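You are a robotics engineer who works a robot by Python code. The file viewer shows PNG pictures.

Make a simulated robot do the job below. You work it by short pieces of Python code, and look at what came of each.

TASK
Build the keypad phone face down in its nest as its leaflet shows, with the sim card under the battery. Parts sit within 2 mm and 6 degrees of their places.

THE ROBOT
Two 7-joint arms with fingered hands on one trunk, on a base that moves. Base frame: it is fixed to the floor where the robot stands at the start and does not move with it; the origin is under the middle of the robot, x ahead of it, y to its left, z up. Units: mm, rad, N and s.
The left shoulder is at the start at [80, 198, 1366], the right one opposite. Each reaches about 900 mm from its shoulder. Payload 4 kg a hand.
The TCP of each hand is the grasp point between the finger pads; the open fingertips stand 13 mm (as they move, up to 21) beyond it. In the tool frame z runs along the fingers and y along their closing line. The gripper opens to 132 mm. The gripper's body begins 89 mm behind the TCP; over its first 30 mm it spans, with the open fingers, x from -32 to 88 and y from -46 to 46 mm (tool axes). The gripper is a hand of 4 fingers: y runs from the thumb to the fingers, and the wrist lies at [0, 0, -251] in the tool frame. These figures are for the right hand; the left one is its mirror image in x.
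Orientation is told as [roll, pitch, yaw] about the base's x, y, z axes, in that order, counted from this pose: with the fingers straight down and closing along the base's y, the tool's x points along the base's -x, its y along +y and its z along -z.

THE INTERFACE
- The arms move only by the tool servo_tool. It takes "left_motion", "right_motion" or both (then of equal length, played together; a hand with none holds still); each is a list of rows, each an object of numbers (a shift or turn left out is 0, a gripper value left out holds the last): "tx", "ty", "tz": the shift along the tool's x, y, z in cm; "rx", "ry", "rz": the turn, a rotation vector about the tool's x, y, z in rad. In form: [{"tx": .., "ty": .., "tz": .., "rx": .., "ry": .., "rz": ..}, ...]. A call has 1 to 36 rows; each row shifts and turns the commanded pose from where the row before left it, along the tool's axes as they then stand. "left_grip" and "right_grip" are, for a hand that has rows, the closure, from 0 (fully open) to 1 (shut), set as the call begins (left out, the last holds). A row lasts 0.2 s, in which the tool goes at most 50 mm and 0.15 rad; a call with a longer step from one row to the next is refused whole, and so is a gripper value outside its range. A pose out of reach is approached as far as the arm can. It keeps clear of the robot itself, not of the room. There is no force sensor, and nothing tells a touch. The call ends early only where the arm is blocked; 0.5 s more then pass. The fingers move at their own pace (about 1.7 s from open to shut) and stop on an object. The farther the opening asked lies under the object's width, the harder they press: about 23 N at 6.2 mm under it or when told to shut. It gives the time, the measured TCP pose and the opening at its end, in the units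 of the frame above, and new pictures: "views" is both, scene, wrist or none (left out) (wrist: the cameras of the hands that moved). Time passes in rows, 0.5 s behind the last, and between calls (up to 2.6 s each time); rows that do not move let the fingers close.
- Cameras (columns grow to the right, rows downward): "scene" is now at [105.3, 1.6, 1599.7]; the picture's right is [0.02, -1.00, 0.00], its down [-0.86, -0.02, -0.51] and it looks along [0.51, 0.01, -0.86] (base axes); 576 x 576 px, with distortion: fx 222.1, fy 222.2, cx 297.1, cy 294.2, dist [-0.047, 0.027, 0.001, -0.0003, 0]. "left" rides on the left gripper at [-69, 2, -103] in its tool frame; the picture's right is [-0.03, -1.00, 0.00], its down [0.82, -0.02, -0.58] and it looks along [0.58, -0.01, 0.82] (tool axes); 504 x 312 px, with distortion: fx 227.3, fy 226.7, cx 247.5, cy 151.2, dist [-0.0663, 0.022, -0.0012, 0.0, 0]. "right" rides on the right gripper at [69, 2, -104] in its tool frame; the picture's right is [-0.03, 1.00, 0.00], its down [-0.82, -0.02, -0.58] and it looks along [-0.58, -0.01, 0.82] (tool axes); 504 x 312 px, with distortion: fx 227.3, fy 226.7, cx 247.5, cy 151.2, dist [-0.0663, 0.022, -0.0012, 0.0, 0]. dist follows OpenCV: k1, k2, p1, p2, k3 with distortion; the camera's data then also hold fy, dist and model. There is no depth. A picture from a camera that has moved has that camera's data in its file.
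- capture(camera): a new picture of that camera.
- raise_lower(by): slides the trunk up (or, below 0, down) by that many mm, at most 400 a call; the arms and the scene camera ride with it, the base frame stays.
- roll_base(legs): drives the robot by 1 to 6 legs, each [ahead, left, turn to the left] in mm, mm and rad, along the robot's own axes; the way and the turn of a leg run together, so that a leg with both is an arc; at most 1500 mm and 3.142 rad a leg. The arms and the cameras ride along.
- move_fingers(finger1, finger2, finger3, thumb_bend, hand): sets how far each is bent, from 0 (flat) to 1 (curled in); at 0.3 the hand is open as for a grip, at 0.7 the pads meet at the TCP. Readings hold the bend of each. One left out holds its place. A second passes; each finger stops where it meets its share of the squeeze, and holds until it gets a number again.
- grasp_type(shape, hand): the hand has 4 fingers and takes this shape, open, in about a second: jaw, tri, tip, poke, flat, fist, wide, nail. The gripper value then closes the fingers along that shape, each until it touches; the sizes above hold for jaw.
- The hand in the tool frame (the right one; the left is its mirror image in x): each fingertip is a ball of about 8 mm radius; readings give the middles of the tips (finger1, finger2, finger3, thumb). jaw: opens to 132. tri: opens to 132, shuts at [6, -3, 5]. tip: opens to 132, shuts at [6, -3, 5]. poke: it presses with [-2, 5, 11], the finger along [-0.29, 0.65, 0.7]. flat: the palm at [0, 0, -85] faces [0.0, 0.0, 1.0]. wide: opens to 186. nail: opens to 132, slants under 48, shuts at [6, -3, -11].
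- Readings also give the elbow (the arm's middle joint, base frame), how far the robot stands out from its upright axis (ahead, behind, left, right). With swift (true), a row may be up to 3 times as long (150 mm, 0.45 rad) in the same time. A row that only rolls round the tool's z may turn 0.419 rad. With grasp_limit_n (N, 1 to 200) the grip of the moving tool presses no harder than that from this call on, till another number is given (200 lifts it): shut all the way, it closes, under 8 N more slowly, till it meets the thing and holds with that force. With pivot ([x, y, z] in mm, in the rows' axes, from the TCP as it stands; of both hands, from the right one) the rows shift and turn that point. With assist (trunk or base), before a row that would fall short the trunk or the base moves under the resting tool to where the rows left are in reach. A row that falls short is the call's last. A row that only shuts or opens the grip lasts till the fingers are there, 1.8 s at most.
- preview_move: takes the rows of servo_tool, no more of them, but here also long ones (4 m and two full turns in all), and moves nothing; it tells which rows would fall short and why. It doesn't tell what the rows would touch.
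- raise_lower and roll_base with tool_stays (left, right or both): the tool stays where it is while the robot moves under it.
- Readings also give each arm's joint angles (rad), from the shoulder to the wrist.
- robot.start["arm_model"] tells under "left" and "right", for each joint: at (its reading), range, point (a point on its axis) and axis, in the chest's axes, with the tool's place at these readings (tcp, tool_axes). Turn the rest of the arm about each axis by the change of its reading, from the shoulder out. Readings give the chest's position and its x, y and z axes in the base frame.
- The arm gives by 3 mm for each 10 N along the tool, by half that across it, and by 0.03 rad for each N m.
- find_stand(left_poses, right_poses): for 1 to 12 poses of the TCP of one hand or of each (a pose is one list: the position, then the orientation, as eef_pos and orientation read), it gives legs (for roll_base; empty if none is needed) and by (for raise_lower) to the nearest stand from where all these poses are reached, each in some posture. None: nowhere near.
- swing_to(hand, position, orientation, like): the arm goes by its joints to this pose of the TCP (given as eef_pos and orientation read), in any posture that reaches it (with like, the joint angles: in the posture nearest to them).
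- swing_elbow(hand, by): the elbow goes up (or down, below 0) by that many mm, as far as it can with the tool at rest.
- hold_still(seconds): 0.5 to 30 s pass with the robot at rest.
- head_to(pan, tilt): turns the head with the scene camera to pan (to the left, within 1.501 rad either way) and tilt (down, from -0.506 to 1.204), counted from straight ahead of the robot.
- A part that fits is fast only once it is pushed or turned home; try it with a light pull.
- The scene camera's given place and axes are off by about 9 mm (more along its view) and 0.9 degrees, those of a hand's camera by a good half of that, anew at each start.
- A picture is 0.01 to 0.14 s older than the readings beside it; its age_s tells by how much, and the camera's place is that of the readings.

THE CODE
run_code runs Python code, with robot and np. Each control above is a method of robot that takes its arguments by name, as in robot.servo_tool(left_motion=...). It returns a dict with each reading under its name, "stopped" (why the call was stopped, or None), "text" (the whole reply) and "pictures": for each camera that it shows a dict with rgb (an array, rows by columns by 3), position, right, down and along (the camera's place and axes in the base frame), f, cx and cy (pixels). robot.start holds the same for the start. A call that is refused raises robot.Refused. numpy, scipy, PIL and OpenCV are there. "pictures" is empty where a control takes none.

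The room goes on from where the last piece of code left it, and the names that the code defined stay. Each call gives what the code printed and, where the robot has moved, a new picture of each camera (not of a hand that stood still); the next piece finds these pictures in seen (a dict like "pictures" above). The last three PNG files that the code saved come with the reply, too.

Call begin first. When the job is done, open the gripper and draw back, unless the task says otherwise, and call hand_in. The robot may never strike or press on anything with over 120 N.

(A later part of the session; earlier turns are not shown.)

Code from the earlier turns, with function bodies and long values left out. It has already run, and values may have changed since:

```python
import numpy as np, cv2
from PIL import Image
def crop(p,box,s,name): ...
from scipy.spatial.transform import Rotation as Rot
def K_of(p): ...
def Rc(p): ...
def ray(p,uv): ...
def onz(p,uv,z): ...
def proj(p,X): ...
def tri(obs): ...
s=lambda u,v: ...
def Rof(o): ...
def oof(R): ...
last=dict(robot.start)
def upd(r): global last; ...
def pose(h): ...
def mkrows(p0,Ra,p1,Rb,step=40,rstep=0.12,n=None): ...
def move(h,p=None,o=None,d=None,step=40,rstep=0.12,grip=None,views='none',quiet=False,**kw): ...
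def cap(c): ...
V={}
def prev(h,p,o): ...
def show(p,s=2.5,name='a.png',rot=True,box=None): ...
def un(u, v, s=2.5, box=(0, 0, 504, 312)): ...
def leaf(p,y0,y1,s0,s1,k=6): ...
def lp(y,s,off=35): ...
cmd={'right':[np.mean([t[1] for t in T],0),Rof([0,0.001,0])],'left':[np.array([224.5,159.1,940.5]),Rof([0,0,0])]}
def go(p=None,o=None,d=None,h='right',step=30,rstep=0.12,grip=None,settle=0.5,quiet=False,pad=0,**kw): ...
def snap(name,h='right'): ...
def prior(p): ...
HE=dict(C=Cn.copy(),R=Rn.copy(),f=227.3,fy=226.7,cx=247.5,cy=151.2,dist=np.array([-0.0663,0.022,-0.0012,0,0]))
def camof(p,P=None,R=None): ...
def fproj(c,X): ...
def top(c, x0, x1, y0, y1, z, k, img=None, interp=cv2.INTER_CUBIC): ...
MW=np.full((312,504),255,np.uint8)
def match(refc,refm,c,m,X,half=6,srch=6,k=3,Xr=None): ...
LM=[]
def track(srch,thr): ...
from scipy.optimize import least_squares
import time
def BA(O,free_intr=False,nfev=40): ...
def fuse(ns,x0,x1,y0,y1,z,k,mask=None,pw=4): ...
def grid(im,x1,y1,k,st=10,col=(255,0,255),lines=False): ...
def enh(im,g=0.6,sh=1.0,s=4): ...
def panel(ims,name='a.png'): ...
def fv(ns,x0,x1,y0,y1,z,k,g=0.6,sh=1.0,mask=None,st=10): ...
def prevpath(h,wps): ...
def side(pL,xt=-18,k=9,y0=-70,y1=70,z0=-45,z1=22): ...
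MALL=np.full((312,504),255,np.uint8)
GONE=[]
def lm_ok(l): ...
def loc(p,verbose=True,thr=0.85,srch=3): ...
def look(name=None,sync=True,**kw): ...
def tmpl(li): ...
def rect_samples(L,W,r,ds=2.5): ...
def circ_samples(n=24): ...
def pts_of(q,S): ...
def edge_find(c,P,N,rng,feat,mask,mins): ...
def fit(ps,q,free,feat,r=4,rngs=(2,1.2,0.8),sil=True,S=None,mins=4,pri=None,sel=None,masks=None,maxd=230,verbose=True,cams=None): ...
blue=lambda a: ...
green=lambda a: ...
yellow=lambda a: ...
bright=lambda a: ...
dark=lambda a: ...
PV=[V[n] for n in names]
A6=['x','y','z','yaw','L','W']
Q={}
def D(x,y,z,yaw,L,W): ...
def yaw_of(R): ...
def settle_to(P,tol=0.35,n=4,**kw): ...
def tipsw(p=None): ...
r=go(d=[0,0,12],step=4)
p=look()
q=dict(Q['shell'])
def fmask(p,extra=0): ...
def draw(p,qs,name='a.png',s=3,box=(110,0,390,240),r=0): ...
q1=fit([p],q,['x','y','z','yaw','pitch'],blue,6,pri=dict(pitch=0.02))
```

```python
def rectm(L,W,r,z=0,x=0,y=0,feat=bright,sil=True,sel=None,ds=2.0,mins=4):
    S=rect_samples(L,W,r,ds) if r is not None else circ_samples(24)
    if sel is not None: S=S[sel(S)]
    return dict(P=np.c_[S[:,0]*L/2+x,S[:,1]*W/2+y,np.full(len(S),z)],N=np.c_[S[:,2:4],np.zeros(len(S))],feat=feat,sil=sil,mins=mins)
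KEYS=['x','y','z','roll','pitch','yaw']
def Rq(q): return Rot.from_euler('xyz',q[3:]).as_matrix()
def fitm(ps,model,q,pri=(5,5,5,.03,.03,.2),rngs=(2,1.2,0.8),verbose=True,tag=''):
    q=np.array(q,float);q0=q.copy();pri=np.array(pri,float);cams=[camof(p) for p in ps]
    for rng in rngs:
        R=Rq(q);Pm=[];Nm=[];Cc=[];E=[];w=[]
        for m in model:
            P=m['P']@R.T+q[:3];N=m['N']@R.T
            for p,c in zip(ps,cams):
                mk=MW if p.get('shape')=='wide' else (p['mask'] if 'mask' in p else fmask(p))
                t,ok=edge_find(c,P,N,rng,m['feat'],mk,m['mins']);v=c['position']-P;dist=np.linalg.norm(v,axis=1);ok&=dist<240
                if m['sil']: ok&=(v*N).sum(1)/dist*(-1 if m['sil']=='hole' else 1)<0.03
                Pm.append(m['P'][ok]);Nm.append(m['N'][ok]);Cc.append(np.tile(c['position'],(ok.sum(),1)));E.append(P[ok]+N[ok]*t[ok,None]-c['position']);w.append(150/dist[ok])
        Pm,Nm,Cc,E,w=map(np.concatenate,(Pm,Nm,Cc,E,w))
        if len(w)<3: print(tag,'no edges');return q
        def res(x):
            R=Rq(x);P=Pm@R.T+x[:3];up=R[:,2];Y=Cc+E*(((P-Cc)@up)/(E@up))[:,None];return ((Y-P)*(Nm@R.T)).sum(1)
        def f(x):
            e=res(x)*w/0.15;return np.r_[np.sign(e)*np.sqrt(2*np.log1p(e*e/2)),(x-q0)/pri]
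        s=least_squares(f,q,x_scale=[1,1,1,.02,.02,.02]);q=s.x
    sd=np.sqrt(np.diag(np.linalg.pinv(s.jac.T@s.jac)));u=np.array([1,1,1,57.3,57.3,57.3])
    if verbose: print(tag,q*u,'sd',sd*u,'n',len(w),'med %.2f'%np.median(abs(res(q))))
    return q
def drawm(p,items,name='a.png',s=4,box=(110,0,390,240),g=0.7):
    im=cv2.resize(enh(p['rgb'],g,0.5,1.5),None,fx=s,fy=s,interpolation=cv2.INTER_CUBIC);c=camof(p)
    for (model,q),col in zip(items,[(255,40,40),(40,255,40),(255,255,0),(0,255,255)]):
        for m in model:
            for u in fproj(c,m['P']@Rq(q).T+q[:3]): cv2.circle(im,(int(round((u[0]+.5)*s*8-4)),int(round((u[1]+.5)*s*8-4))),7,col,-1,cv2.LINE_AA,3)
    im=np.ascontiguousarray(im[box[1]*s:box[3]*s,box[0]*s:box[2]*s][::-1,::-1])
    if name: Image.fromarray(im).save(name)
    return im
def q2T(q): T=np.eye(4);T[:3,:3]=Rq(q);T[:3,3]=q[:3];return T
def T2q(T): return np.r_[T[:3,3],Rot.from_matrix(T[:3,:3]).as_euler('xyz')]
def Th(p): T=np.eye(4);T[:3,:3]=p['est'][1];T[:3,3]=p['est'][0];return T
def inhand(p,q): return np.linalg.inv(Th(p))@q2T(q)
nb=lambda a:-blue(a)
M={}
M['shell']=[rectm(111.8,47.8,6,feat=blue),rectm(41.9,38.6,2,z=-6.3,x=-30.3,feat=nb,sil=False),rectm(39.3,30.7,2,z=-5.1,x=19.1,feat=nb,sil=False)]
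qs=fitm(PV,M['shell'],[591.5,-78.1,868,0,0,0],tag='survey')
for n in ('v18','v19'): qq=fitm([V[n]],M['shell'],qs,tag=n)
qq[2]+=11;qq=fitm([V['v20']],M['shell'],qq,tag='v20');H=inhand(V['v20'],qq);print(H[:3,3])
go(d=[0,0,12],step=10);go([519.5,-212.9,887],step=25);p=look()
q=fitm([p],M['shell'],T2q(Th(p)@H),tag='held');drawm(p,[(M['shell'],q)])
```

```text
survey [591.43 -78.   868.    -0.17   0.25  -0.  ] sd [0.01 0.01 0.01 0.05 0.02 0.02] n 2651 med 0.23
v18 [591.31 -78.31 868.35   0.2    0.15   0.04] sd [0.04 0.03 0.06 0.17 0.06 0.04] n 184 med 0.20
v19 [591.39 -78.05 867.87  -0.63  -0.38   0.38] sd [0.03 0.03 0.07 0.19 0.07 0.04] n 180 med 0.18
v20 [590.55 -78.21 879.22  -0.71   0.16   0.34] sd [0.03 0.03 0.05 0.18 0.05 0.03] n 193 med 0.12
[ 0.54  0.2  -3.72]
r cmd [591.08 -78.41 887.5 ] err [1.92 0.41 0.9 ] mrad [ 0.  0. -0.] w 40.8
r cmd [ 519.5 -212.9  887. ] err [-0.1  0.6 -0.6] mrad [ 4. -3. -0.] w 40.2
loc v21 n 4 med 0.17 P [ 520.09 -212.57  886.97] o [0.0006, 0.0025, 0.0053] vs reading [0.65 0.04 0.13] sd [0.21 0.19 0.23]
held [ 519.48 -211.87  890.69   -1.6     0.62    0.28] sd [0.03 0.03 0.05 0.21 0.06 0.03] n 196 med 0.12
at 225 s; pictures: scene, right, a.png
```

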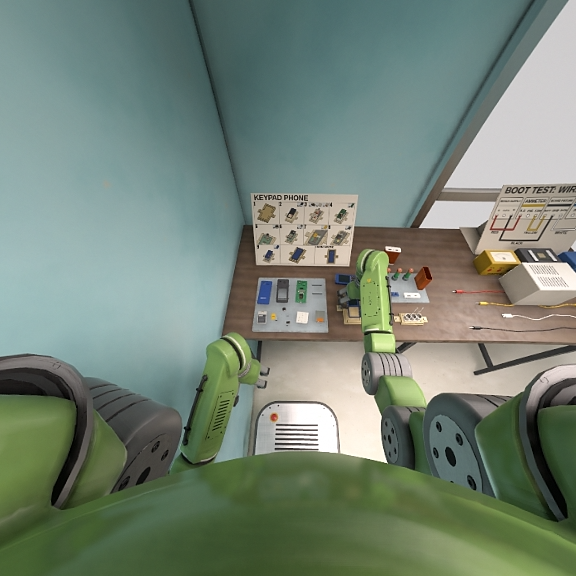

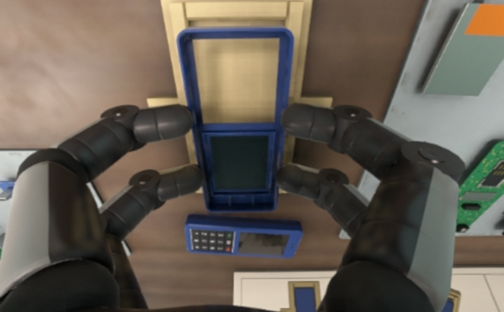

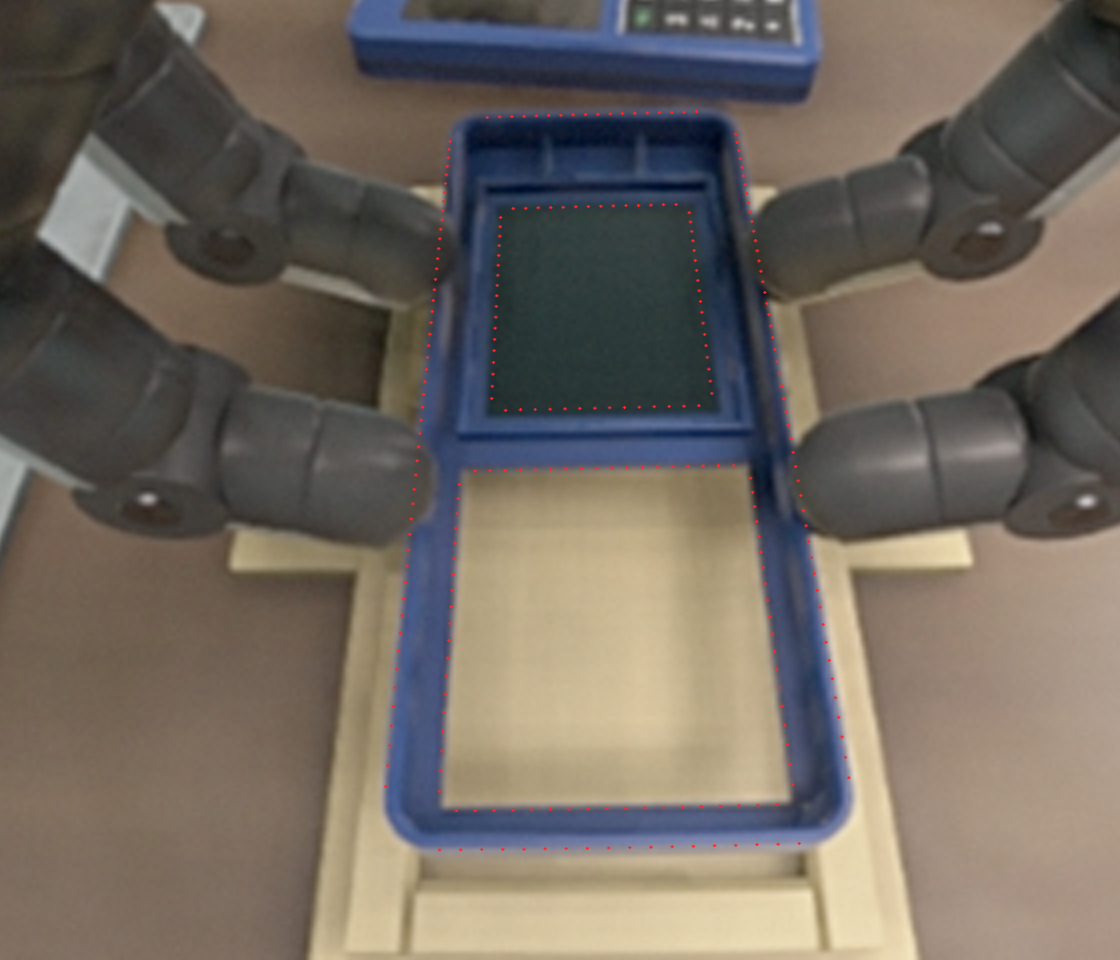

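```python
def add_lms(refs,views,box,zs,minsep=4.0,q=0.002,nmin=4):
    cs={n:camof(V[n]) for n in set(views)|set(refs)};new=0
    mk=lambda n:MW if V[n]['shape']=='wide' else (V[n]['mask'] if 'mask' in V[n] else fmask(V[n]))
    for n in refs:
        c=cs[n];g=cv2.cvtColor(c['rgb'],cv2.COLOR_RGB2GRAY);m=cv2.erode(mk(n),np.ones((21,21),np.uint8));m[:8]=0;m[235:]=0
        for uv in cv2.goodFeaturesToTrack(cv2.GaussianBlur(g,(0,0),0.8),250,q,5,mask=m,blockSize=5).reshape(-1,2):
            X=onz(c,uv,zs[0])
            if not(box[0]<X[0]<box[1] and box[2]<X[1]<box[3]): continue
            best=None
            for z in zs:
                X=onz(c,uv,z)
                if any(lm_ok(l) and np.linalg.norm(X-l['X'])<minsep for l in LM): best=None;break
                o=[(c,uv.astype(float))]
                for k in views:
                    if k==n or np.linalg.norm(cs[k]['position']-X)>270: continue
                    r=match(c,None,cs[k],mk(k),X,half=5,srch=3)
                    if r and r[1]>0.88 and r[2]>0.004: o.append((cs[k],r[0]))
                if len(o)>=nmin and (best is None or len(o)>len(best)): best=o
            if best:
                while True:
                    X,e=tri(best);e=np.linalg.norm(e,axis=1)
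                    if e.max()<0.7 or len(best)<=nmin: break
                    best.pop(int(e[1:].argmax())+1)
                if e.max()<0.7: LM.append(dict(X=X,ref=n,uv=uv,n=max(4,len(best)),err=float(np.sqrt((e**2).mean()))));new+=1
    print('new',new)
t=time.time()
nv=['c4','c5','c6','c7','d2','d3','d4','d5','d11','e1','e2','e5','e6','e0']
add_lms(['c5','c6','d3','d4','e1'],nv,(440,700,-300,-140),[860,855.5,865])
print(time.time()-t)
p=V['v21'];loc(p);print(p['lmX'])
```

```text
new 65
53.03644824028015
loc v21 n 28 med 0.24 P [ 520.19 -212.68  886.83] o [0.001, 0.0029, 0.0059] vs reading [ 0.75 -0.08 -0.01] sd [0.1  0.08 0.12]
[[ 508.67 -154.29  855.09]
 [ 509.17 -270.72  855.39]
 [ 578.59  -14.38  863.34]
 [ 575.75  -20.61  863.22]
 [ 587.04  -12.79  862.68]
 [ 505.55 -252.29  858.37]
 [ 505.72 -173.44  858.1 ]
 [ 502.37 -254.14  858.13]
 [ 503.32 -170.55  858.17]
 [ 650.92 -250.2   864.61]
 [ 654.96 -227.05  864.25]
 [ 651.05 -242.1   864.51]
 [ 649.34 -257.04  864.89]
 [ 640.06 -241.46  864.58]
 [ 637.66 -255.92  864.9 ]
 [ 665.25 -235.59  864.41]
 [ 653.44 -232.24  864.42]
 [ 640.21 -231.62  864.59]
 [ 640.08 -236.02  864.65]
 [ 640.03 -246.76  864.59]
 [ 637.68 -250.81  864.6 ]
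 [ 639.01 -225.64  864.59]
 [ 645.43 -226.23  864.08]
 [ 634.24 -219.07  863.48]
 [ 638.35 -213.99  864.28]
 [ 642.31 -168.45  864.28]
 [ 510.56 -158.88  855.26]
 [ 504.71 -156.76  855.23]]
at 225 s; pictures: none, as the robot has not moved
```

```python
NEST=np.array([519.5,-212.9])
def align(key,H,target,tol=0.3,n=4,bias=np.zeros(6),pri=(3,3,3,.03,.03,.05),refit=True,**kw):
    for i in range(n):
        p=look(verbose=False);q=T2q(Th(p)@H)
        if refit: q=fitm([p],M[key],q+bias,pri=pri,tag=key)-bias;H=inhand(p,q)
        e=np.array(target)-q[:3]
        if (abs(e)<np.array([tol,tol,max(tol,0.5)])).all() or i==n-1: break
        go(d=e*np.where(abs(e)>2,1,0.85),quiet=True,**{'step':6,**kw})
    print('part',q[:3],np.degrees(q[3:]),'err',e,'hand',p['est'][0],'nlm',p['nlm'],'w',last['right_width'])
    return p,q,H
H=inhand(p,fitm([p],M['shell'],q))
p,q,H=align('shell',H,[519.5,-212.9,873]);drawm(p,[(M['shell'],q)])
```

```text
[ 519.58 -211.98  890.55   -1.62    0.64    0.31] sd [0.03 0.03 0.05 0.21 0.06 0.03] n 196 med 0.12
shell [ 519.58 -212.01  890.56   -1.57    0.65    0.3 ] sd [0.03 0.03 0.05 0.2  0.06 0.03] n 194 med 0.12
shell [ 518.89 -213.16  872.12   -1.37    1.1     0.1 ] sd [0.03 0.03 0.06 0.19 0.06 0.03] n 192 med 0.15
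shell [ 519.35 -213.82  873.04    0.      1.43    0.23] sd [0.03 0.02 0.06 0.15 0.05 0.03] n 201 med 0.16
shell [ 519.51 -212.92  873.1     0.05    1.23    0.32] sd [0.03 0.02 0.05 0.15 0.05 0.03] n 199 med 0.12
part [ 519.51 -212.92  873.1 ] [0.05 1.23 0.32] err [-0.01  0.02 -0.1 ] hand [ 520.   -213.12  869.11] nlm 11 w 40.4
at 229 s; pictures: scene, right, a.png
```

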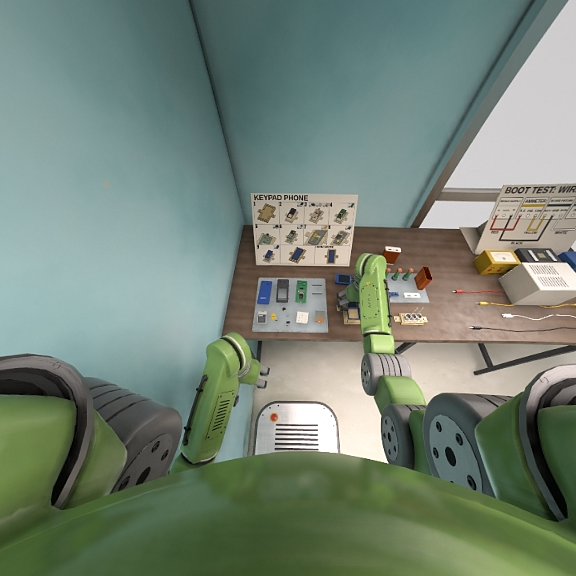

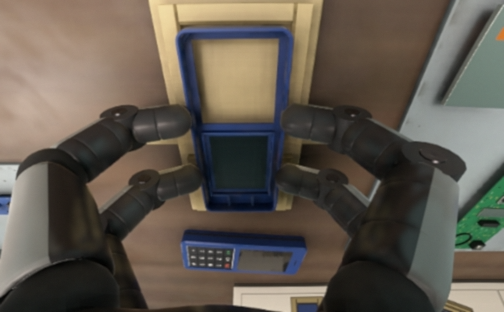

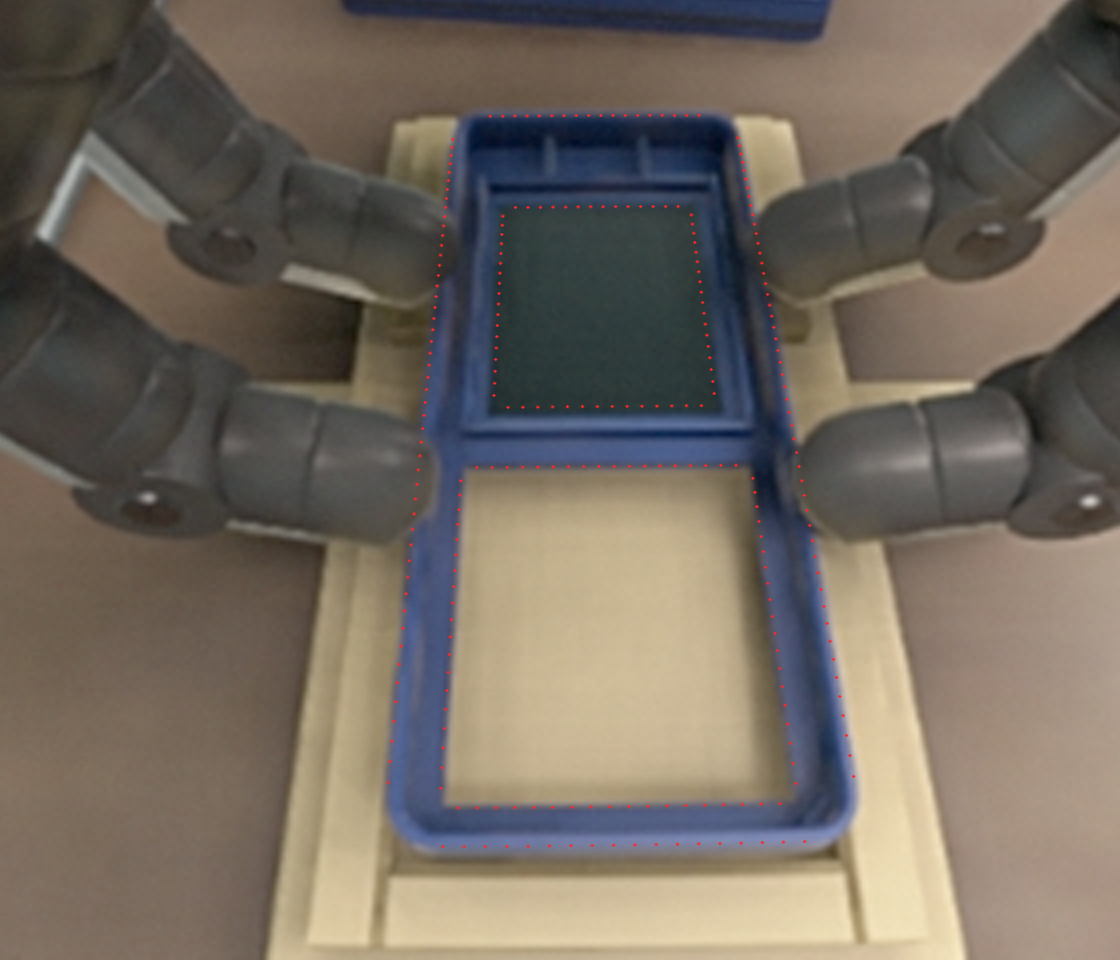

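```python
for dz in (-3.5,-3.2):
    go(d=[0,0,dz],step=2,quiet=True);p=look();q=fitm([p],M['shell'],T2q(Th(p)@H),tag='shell');H=inhand(p,q);print(last['right_width'])
drawm(p,[(M['shell'],q)])
```

```text
loc v26 n 10 med 0.46 P [ 520.99 -212.87  865.86] o [0.0023, 0.0027, 0.0065] vs reading [-0.16 -0.16 -0.84] sd [0.19 0.12 0.17]
shell [ 520.45 -212.7   869.88    0.09    1.49    0.19] sd [0.03 0.02 0.05 0.16 0.05 0.03] n 200 med 0.15
40.4
loc v27 n 14 med 0.71 P [ 520.87 -213.1   863.16] o [0.0021, 0.0004, 0.0064] vs reading [-0.34 -0.66 -0.26] sd [0.16 0.11 0.15]
shell [ 520.2  -212.99  867.23   -0.06    0.96    0.2 ] sd [0.03 0.03 0.05 0.18 0.05 0.03] n 202 med 0.15
40.4
at 232 s; pictures: scene, right, a.png
```

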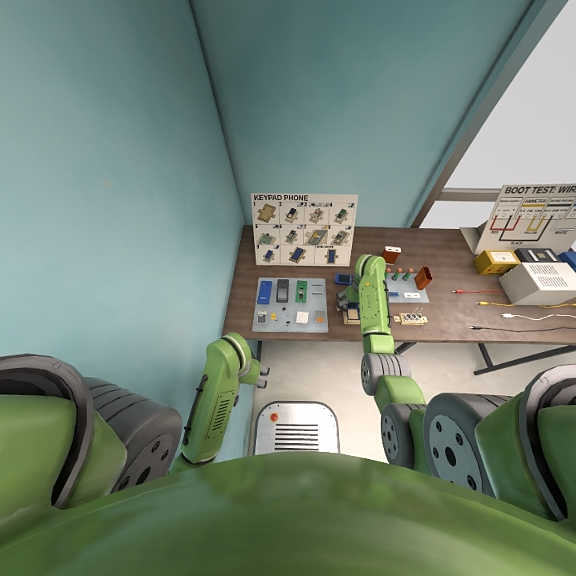

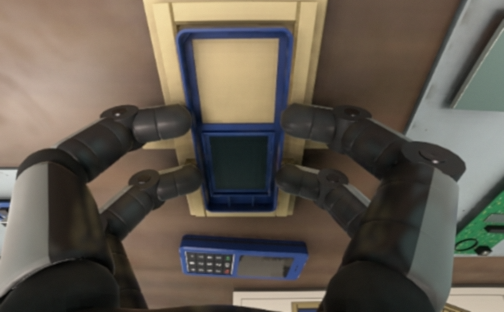

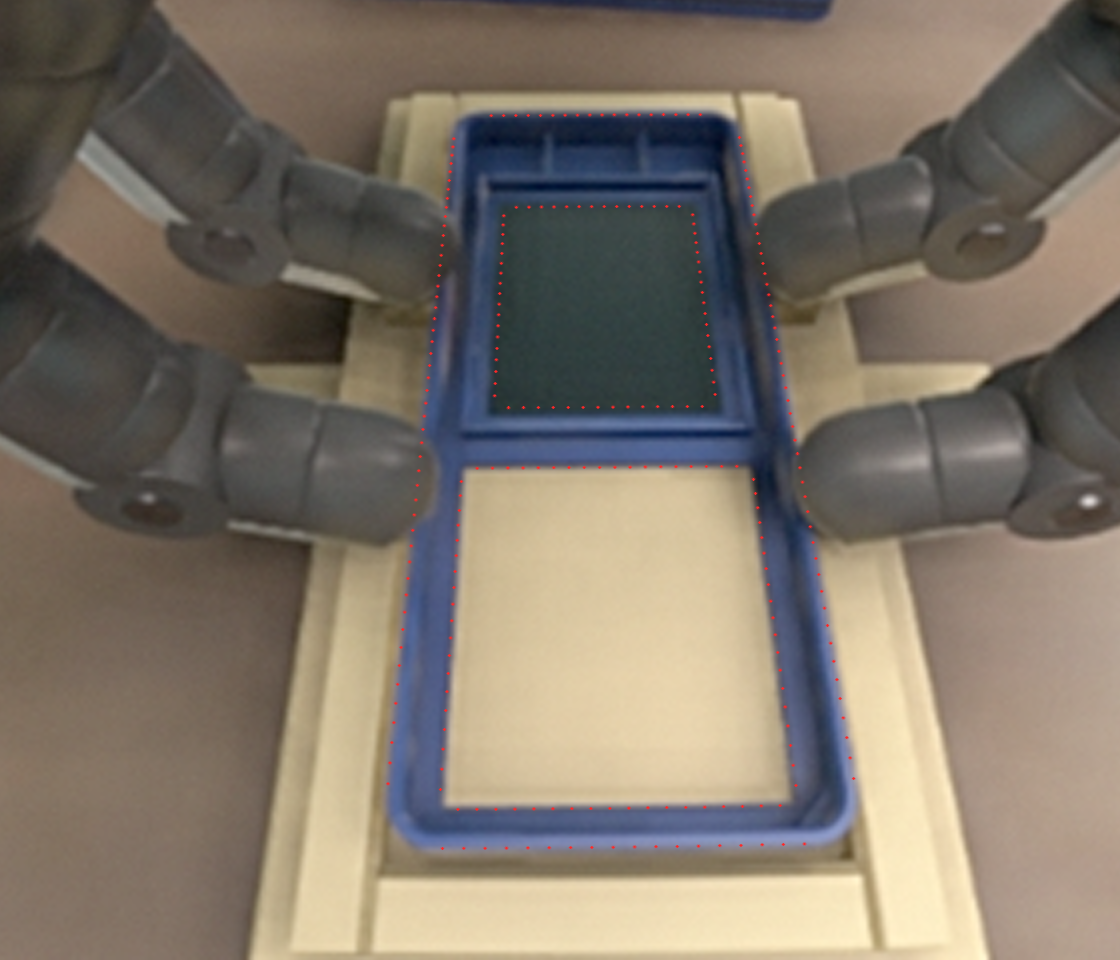

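```python
go(d=[-0.5,0,-1.0],quiet=True);p=look();q=fitm([p],M['shell'],T2q(Th(p)@H),tag='shell')
go(grip=0.63);go(d=[0,0,25],step=8)
upd(robot.grasp_type(shape='wide',hand='right'))
GONE.append((458,581,-243,-183,850))
def survey(tag,views):
    ps=[]
    for i,(pp,o) in enumerate(views):
        go(pp,o,quiet=True);ps.append(look('%s%d'%(tag,i),sync=False))
    return ps
NV=[([500,-213,895],[0,0.1,0]),([580,-213,895],[0,0.1,0]),([545,-170,895],[0,0.1,0]),([545,-245,895],[0,0.1,0])]
ps=survey('sh',NV)
qS=fitm(ps,M['shell'],[519.5,-212.9,866.5,0,0,0],tag='seated')
panel([fv([p['name'] for p in ps],455,585,-245,-181,z,8,0.5) for z in (860.5,863,866.5)],'a.png')
```

```text
loc v28 n 13 med 0.83 P [ 520.57 -213.01  862.7 ] o [0.0014, -0.001, 0.0052] vs reading [ 0.18  0.16 -0.33] sd [0.18 0.12 0.17]
shell [ 519.82 -212.94  867.      0.18    0.56    0.14] sd [0.03 0.03 0.05 0.18 0.05 0.03] n 200 med 0.14
r cmd [ 520.57 -213.01  862.7 ] err [-0.07 -0.89  0.  ] mrad [ 2.  2. -1.] w 48.8
r cmd [ 520.57 -213.01  887.7 ] err [-0.67  0.21 -2.  ] mrad [ 1.  6. -0.] w 49.5
loc sh0 n 39 med 0.26 P [ 499.65 -213.55  893.57] o [0.0008, 0.1026, -0.0022] vs reading [-0.31 -1.11 -0.15] sd [0.06 0.06 0.11]
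loc sh1 n 36 med 0.22 P [ 579.33 -212.64  893.94] o [-0.0006, 0.1026, -0.0027] vs reading [-0.2   0.02  0.49] sd [0.08 0.06 0.12]
loc sh2 n 54 med 0.28 P [ 543.67 -169.45  893.87] o [-0.0014, 0.1021, -0.0038] vs reading [-0.1   0.26  0.65] sd [0.06 0.06 0.09]
loc sh3 n 47 med 0.28 P [ 544.48 -244.94  894.06] o [-0.0004, 0.1032, -0.0025] vs reading [ 0.04 -0.12 -0.33] sd [0.07 0.06 0.11]
seated [ 520.02 -212.94  866.29   -0.11    0.33    0.12] sd [0.02 0.02 0.03 0.12 0.05 0.02] n 763 med 0.19
at 243 s; pictures: scene, right, a.png
```

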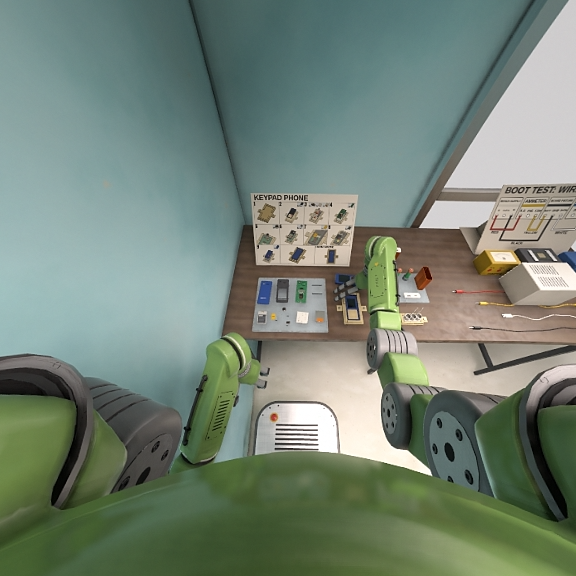

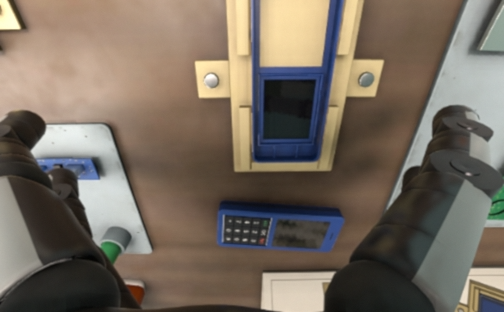

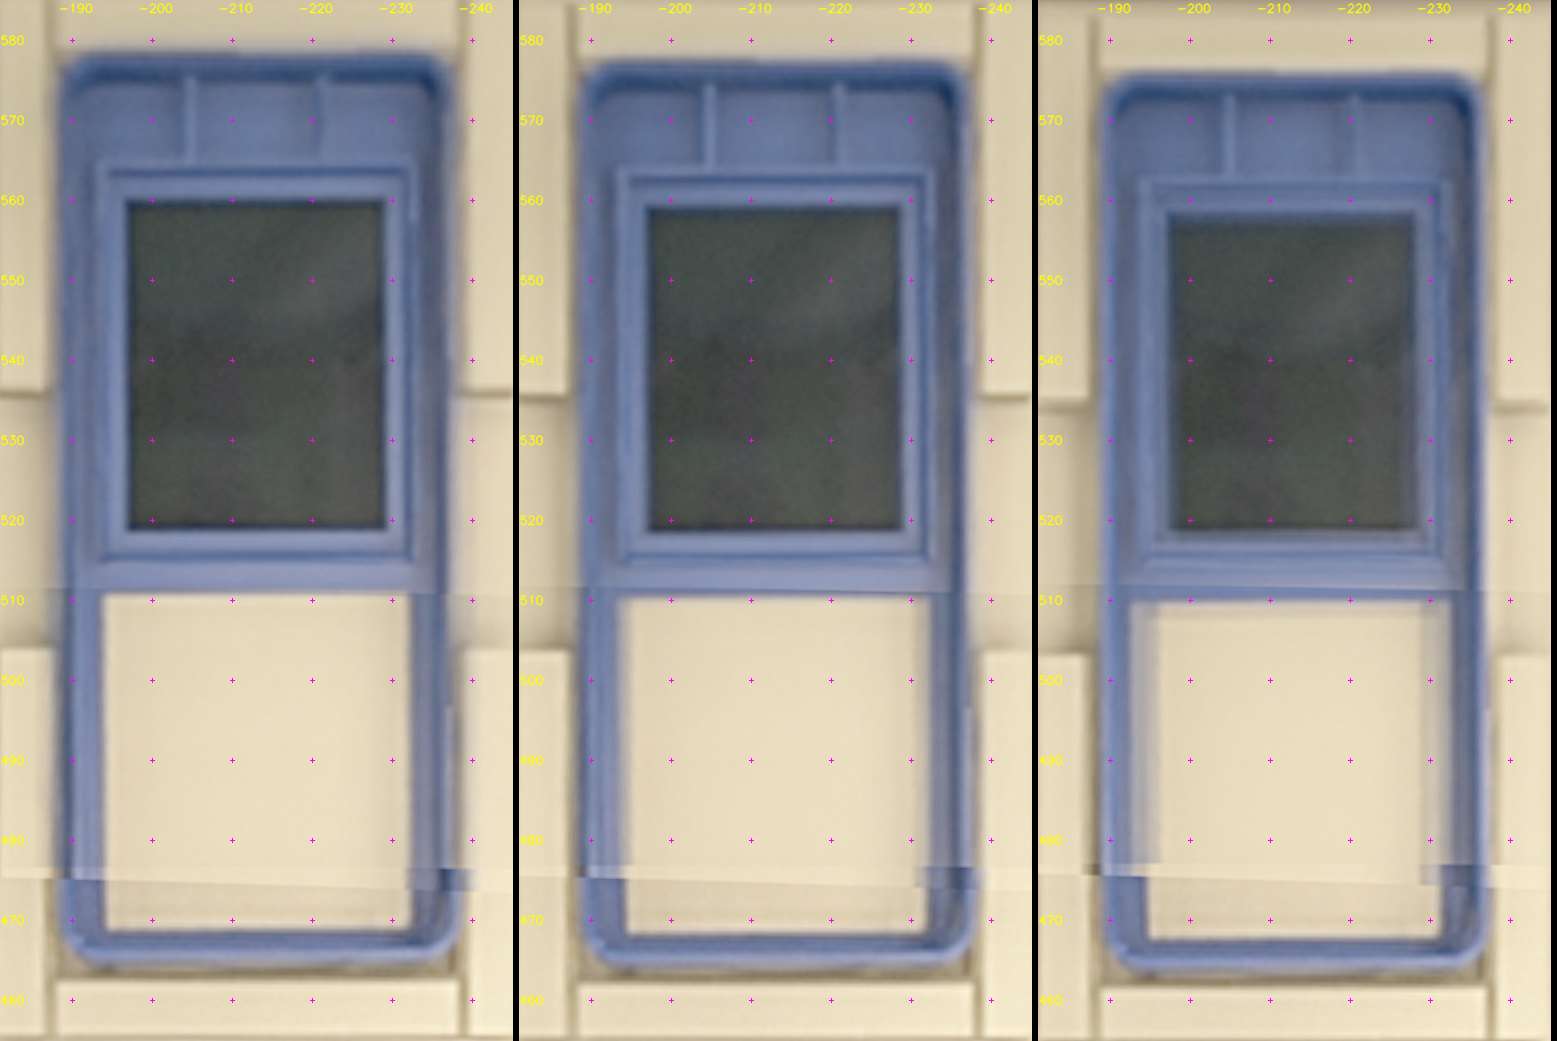

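```python
Q['tabs']=fit(PV,D(519.5,-212.9,855.3,0,24,120),A6,yellow,1.5,sel=lambda S:abs(S[:,1])>0.72)
Q['nest']=fit(PV,D(519.6,-212.9,859,0,140,76),A6,yellow,2,sel=lambda S:(abs(S[:,0])>0.25))
def stat(q,r,feat,sel=None,ds=4):
    S=rect_samples(q['L'],q['W'],r,ds)
    if sel is not None: S=S[sel(S)]
    P,N=pts_of(q,S);return dict(P=P,N=N,feat=feat,sil=True,mins=8)
ST=[stat(Q['nest'],2,yellow,lambda S:abs(S[:,0])>0.25),stat(Q['tabs'],1.5,yellow,lambda S:abs(S[:,1])>0.72,2.5),stat(Q['mat'],6,lambda a:blue(a)+bright(a)/2,ds=12)]
_refc={}
def loc(p,verbose=True,thr=0.85,srch=3):
    P0,Q0=prior(p);p['est']=(P0,Q0);mk=MW if p['shape']=='wide' else fmask(p);x=np.zeros(6)
    for rep in range(2):
        c=camof(p);X=[];U=[]
        cand=[]
        for l in LM:
            if not lm_ok(l): continue
            uv=fproj(c,l['X'])
            if not(5<uv[0]<499 and 5<uv[1]<250) or np.linalg.norm(l['X']-c['position'])>270 or mk[int(uv[1]),int(uv[0])]==0: continue
            if l['ref'] not in _refc: _refc[l['ref']]=camof(V[l['ref']])
            r=match(_refc[l['ref']],None,c,MALL,l['X'],half=5,srch=srch if rep==0 else 2)
            if r and r[1]>thr and r[2]>0.004: X.append(l['X']);U.append(r[0])
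        X=np.array(X).reshape(-1,3);U=np.array(U).reshape(-1,2)
        EP=[];EN=[];ED=[]
        for m in ST:
            v=c['position']-m['P'];dist=np.linalg.norm(v,axis=1);s=(dist<240)&((v*m['N']).sum(1)/dist<0.03)&(-v@c['along']>40)
            if not s.any(): continue
            t,ok=edge_find(c,m['P'][s],m['N'][s],2 if rep==0 else 1.0,m['feat'],mk,m['mins'])
            Y=m['P'][s][ok]+m['N'][s][ok]*t[ok,None];EP.append(m['P'][s][ok]);EN.append(m['N'][s][ok]);ED.append((Y-c['position'])@p['est'][1])
        EP,EN,ED=[np.concatenate(a) if a else np.zeros((0,3)) for a in(EP,EN,ED)]
        def er(x):
            R=Rot.from_rotvec(x[3:]/200).as_matrix()@Q0;C=P0+x[:3]+R@HE['C'];d=ED@R.T
            Y=C+d*((EP[:,2]-C[2])/d[:,2])[:,None];return ((Y-EP)*EN).sum(1)*150/np.linalg.norm(d,axis=1)
        def f(x):
            e=(fproj(camof(p,P0+x[:3],Rot.from_rotvec(x[3:]/200).as_matrix()@Q0),X)-U)/0.35;n2=(e**2).sum(1,keepdims=True)+1e-9
            g=er(x)/0.25
            return np.r_[(e*np.sqrt(np.log1p(n2/2)*2/n2)).ravel(),np.sign(g)*np.sqrt(2*np.log1p(g*g/2)),x/np.array([.55,.55,.55,.15,.15,.2])]
        s=least_squares(f,x);x=s.x
        p['est']=(P0+x[:3],Rot.from_rotvec(x[3:]/200).as_matrix()@Q0)
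    e=np.linalg.norm(fproj(camof(p),X)-U,axis=1);sd=np.sqrt(np.diag(np.linalg.inv(s.jac.T@s.jac)));p['nlm']=(len(X),len(EP));p['lmX']=X;p['lme']=e
    if verbose: print('loc',p['name'],p['nlm'],'med %.2f %.2f'%(np.median(e) if len(e) else 0,np.median(abs(er(x))) if len(EP) else 0),'P',p['est'][0],'o',np.round(oof(p['est'][1]),4).tolist(),'dr',x[:3],'sd',sd[:3])
    return p['est']
for n in ('v26','v27','v28','sh0','sh1','sh2','sh3'): loc(V[n])
qS=fitm(ps,M['shell'],[519.5,-212.9,866.5,0,0,0],tag='seated')
```

```text
x=519.44(0.02) y=-212.73(0.04) z=856.38(0.09) yaw°=-0.09(0.02) L=26.37(0.06) W=121.88(0.10) n 220 med 0.16
x=519.59(0.01) y=-212.79(0.01) z=860.14(0.04) yaw°=-0.05(0.02) L=142.07(0.04) W=78.17(0.04) n 806 med 0.23
loc v26 (4, 30) med 1.18 0.11 P [ 520.19 -212.84  867.97] o [0.0023, 0.0028, 0.0063] dr [-0.96 -0.13  1.27] sd [0.13 0.06 0.14]
loc v27 (8, 23) med 1.07 0.13 P [ 519.82 -213.03  865.01] o [0.0024, 0.0007, 0.0053] dr [-1.39 -0.59  1.58] sd [0.16 0.06 0.13]
loc v28 (7, 25) med 1.14 0.12 P [ 519.83 -213.01  864.5 ] o [0.0016, -0.0008, 0.0044] dr [-0.56  0.16  1.47] sd [0.15 0.06 0.13]
loc sh0 (39, 56) med 0.29 0.16 P [ 499.63 -213.49  893.65] o [0.0006, 0.1029, -0.002] dr [-0.32 -1.05 -0.07] sd [0.06 0.05 0.09]
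loc sh1 (36, 57) med 0.33 0.11 P [ 579.46 -212.62  894.08] o [-0.0004, 0.1034, -0.0033] dr [-0.06  0.05  0.63] sd [0.06 0.05 0.1 ]
loc sh2 (56, 40) med 0.29 0.11 P [ 543.75 -169.53  893.86] o [-0.0014, 0.1023, -0.0035] dr [-0.01  0.19  0.63] sd [0.06 0.05 0.09]
loc sh3 (47, 67) med 0.30 0.13 P [ 544.57 -244.84  894.12] o [-0.0002, 0.1039, -0.0031] dr [ 0.13 -0.02 -0.26] sd [0.06 0.05 0.1 ]
seated [ 520.06 -212.92  866.5     0.14    0.49    0.14] sd [0.02 0.02 0.03 0.12 0.05 0.02] n 760 med 0.19
at 243 s; pictures: none, as the robot has not moved
```

```python
Q['tabs']=fit(PV,D(519.5,-212.9,855.3,0,24,120),A6,bright,1.5,sel=lambda S:abs(S[:,1])>0.72)
Q['nest']=fit(PV,D(519.6,-212.9,859,0,140,76),A6,bright,2,sel=lambda S:(abs(S[:,0])>0.25))
Q['mat']=fit(PV,D(537.3,32.2,854.4,0,245.3,290),A6,bright,6)
ST=[stat(Q['nest'],2,bright,lambda S:abs(S[:,0])>0.25),stat(Q['tabs'],1.5,bright,lambda S:abs(S[:,1])>0.72,2.5),stat(Q['mat'],6,bright,ds=12)]
for n in ('v26','v27','v28','sh0','sh1','sh2','sh3'): loc(V[n])
a=fit(PV,D(591.5,-78.1,868,0,112,48),A6,dark,6)
b=fit(PV,D(561,-78.2,861.5,0,42,38),A6,bright,2,sil=False)
a=fit(ps,D(520,-212.9,866.4,0,112,48),A6,dark,6)
b=fit(ps,D(489.7,-212.9,860.2,0,42,38),A6,bright,2,sil=False)
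b=fit(ps,D(539.2,-212.9,860.4,0,41,32),A6,dark,2,sil=False,mins=2)
```

```text
x=519.41(0.02) y=-212.85(0.02) z=855.14(0.07) yaw°=-0.02(0.02) L=23.91(0.05) W=119.67(0.08) n 258 med 0.09
x=519.51(0.01) y=-212.88(0.01) z=858.94(0.03) yaw°=0.03(0.01) L=139.94(0.03) W=75.89(0.03) n 880 med 0.11
x=538.07(0.03) y=32.22(0.01) z=854.47(0.03) yaw°=-0.04(0.01) L=246.35(0.08) W=289.66(0.03) n 1356 med 0.08
loc v26 (8, 39) med 0.70 0.09 P [ 520.64 -212.97  866.29] o [0.0023, 0.0031, 0.0064] dr [-0.5  -0.26 -0.41] sd [0.13 0.04 0.11]
loc v27 (11, 43) med 0.70 0.08 P [ 520.53 -213.1   863.38] o [0.0021, 0.0007, 0.0063] dr [-0.68 -0.66 -0.05] sd [0.11 0.04 0.1 ]
loc v28 (10, 43) med 0.90 0.07 P [ 520.49 -213.11  862.8 ] o [0.0015, -0.0007, 0.0056] dr [ 0.11  0.06 -0.23] sd [0.11 0.04 0.1 ]
loc sh0 (38, 102) med 0.27 0.05 P [ 499.61 -213.55  893.5 ] o [0.0006, 0.1034, -0.0024] dr [-0.35 -1.1  -0.22] sd [0.06 0.04 0.08]
loc sh1 (36, 73) med 0.24 0.04 P [ 579.37 -212.65  893.95] o [-0.0006, 0.1028, -0.0027] dr [-0.15  0.01  0.49] sd [0.06 0.05 0.08]
loc sh2 (57, 70) med 0.29 0.06 P [ 543.73 -169.52  893.81] o [-0.0016, 0.1024, -0.0033] dr [-0.04  0.2   0.58] sd [0.06 0.05 0.08]
loc sh3 (46, 88) med 0.25 0.04 P [ 544.57 -244.9   893.94] o [-0.0004, 0.1031, -0.0025] dr [ 0.12 -0.08 -0.44] sd [0.06 0.05 0.08]
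x=591.82(0.03) y=-77.86(0.01) z=868.98(0.04) yaw°=-0.12(0.02) L=110.84(0.06) W=47.49(0.04) n 565 med 0.18
x=561.19(0.02) y=-78.17(0.01) z=861.69(0.03) yaw°=-0.01(0.05) L=41.41(0.03) W=37.87(0.02) n 766 med 0.14
x=5060.20(176.56) y=-211.10(0.72) z=866.08(0.13) yaw°=-0.14(0.14) L=-8967.42(353.11) W=-6128.20(0.00) n 59 med 0.13
x=490.05(0.03) y=-213.15(0.02) z=859.61(0.08) yaw°=0.32(0.07) L=41.95(0.05) W=38.07(0.04) n 142 med 0.06
x=539.45(0.03) y=-212.95(0.02) z=860.58(0.06) yaw°=0.24(0.06) L=41.72(0.04) W=32.67(0.03) n 215 med 0.04
at 243 s; pictures: none, as the robot has not moved
```

```python
def hand_for(xy,yaw,tx,z):  # TCP place that puts tool point x=tx over xy
    return np.array([xy[0]+tx*np.cos(yaw),xy[1]+tx*np.sin(yaw),z])
def gr(w): return 1-(w+1.3)/132
def tipshift(p0,p1):
    c=camof(p0,np.zeros(3),np.eye(3));out=[]
    g0,g1=[cv2.cvtColor(p['rgb'],cv2.COLOR_RGB2GRAY).astype(np.float32) for p in(p0,p1)]
    for t in p0['tips']:
        u,v=np.round(fproj(c,t+np.array([0,np.sign(t[1])*7,-3]))).astype(int);h=9 if t[0]>0 else 7
        a=g0[v-h:v+h+1,u-2*h:u+2*h+1];W=np.array([[1,0,u-2*h],[0,1,v-h]],np.float32)
        try: _,W=cv2.findTransformECC(a,g1,W,cv2.MOTION_TRANSLATION,(3,50,1e-4),None,1);out.append([W[0,2]-u+2*h,W[1,2]-v+h])
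        except: out.append([np.nan,np.nan])
    return np.array(out)
go([500,-60,920],[0,0,0.05]);upd(robot.grasp_type(shape='nail',hand='right'))
ye=np.radians(5.9);Pe=hand_for((453.4,40.9),ye,-18.5,0)
go([Pe[0],Pe[1],880],[0,0,ye],grip=gr(13));p=look()
go([Pe[0],Pe[1],862],step=10);p=settle_to([Pe[0],Pe[1],862]);print(tipsw(p));show(p,name='a.png')
```

```text
r cmd [500. -60. 920.] err [-1.4  1.9 -0.4] mrad [1. 0. 2.] w 185.5
r cmd [435.  39. 880.] err [-0.8  1.2 -1.4] mrad [2. 4. 3.] w 23.2
loc v33 (19, 3) med 0.22 0.03 P [434.84  39.88 879.66] o [0.0023, 0.0029, 0.1053] dr [-0.   -0.16  0.58] sd [0.16 0.1  0.12]
r cmd [435.  39. 862.] err [-0.1 -0.8 -1. ] mrad [-0.  1.  1.] w 13.7
at [435.07  39.28 861.98] o [0.0027, 0.0036, 0.1061] n (8, 2) w 13.7 it 2
[[414.97  52.7  873.28]
 [450.88  56.42 873.35]
 [454.72  26.06 873.07]
 [418.87  22.65 871.8 ]]
at 252 s; pictures: scene, right, a.png
```

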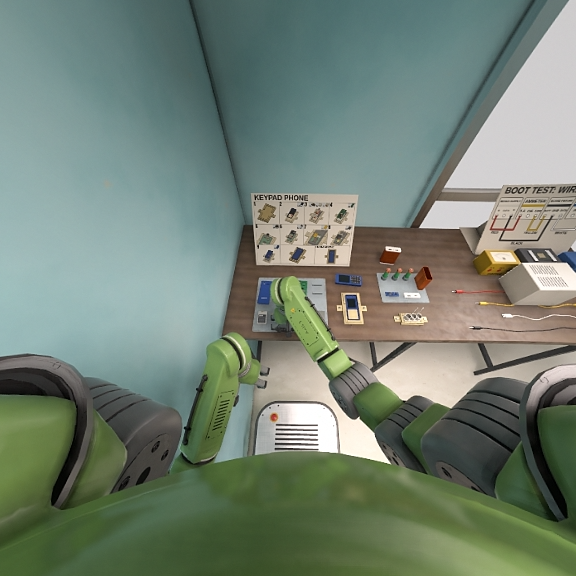

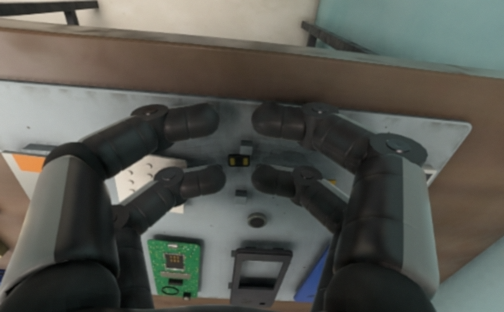

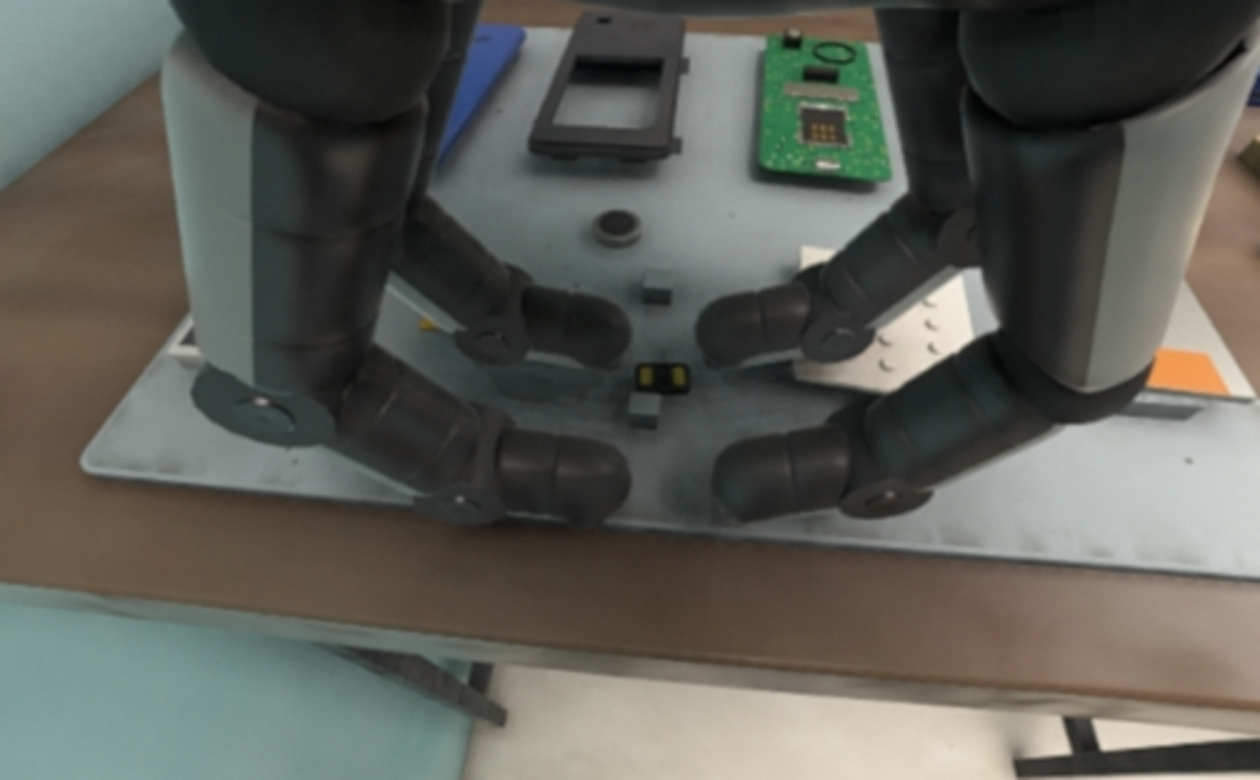

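```python
go(d=[0,0,22],step=10)
yk=np.radians(-6.48);Pk=hand_for((471.95,-13.82),yk,0.5,0)
go([Pk[0],Pk[1],882],[0,0,yk],grip=gr(42.5));p=look()
go([Pk[0],Pk[1],868],step=8);p=settle_to([Pk[0],Pk[1],868])
M['keypad']=[rectm(47.12,43.54,6,feat=bright)]
qk=np.array([471.95,-13.82,864.14,0,0,yk]);q=fitm([p],M['keypad'],qk,tag='kp');drawm(p,[(M['keypad'],qk)],g=1.0)
show(V['e4'],s=8,name='b.png',box=(130,60,290,180))
show(V['d10'],s=8,name='c.png',box=(100,100,260,220))
```

```text
r cmd [435.07  39.28 883.98] err [ 0.43 -0.08 -0.08] mrad [-1.  0. -0.] w 13.7
r cmd [472.45 -13.88 882.  ] err [-0.05  0.38 -0.2 ] mrad [-2.  2. -1.] w 42.3
loc v37 (32, 4) med 0.29 0.06 P [472.13 -14.19 882.32] o [-0.0038, 0.002, -0.1132] dr [ 0.05 -0.6   0.31] sd [0.09 0.07 0.09]
r cmd [472.45 -13.88 868.  ] err [ 0.05  0.78 -0.6 ] mrad [ 2. -0. -1.] w 42.3
at [472.47 -13.71 867.81] o [-0.0029, 0.0017, -0.113] n (22, 6) w 42.3 it 2
kp [472.2  -13.94 864.04  -0.15   0.42  -6.67] sd [0.24 0.04 0.13 0.31 0.66 0.16] n 46 med 0.03
at 258 s; pictures: scene, right, a.png, b.png, c.png
```

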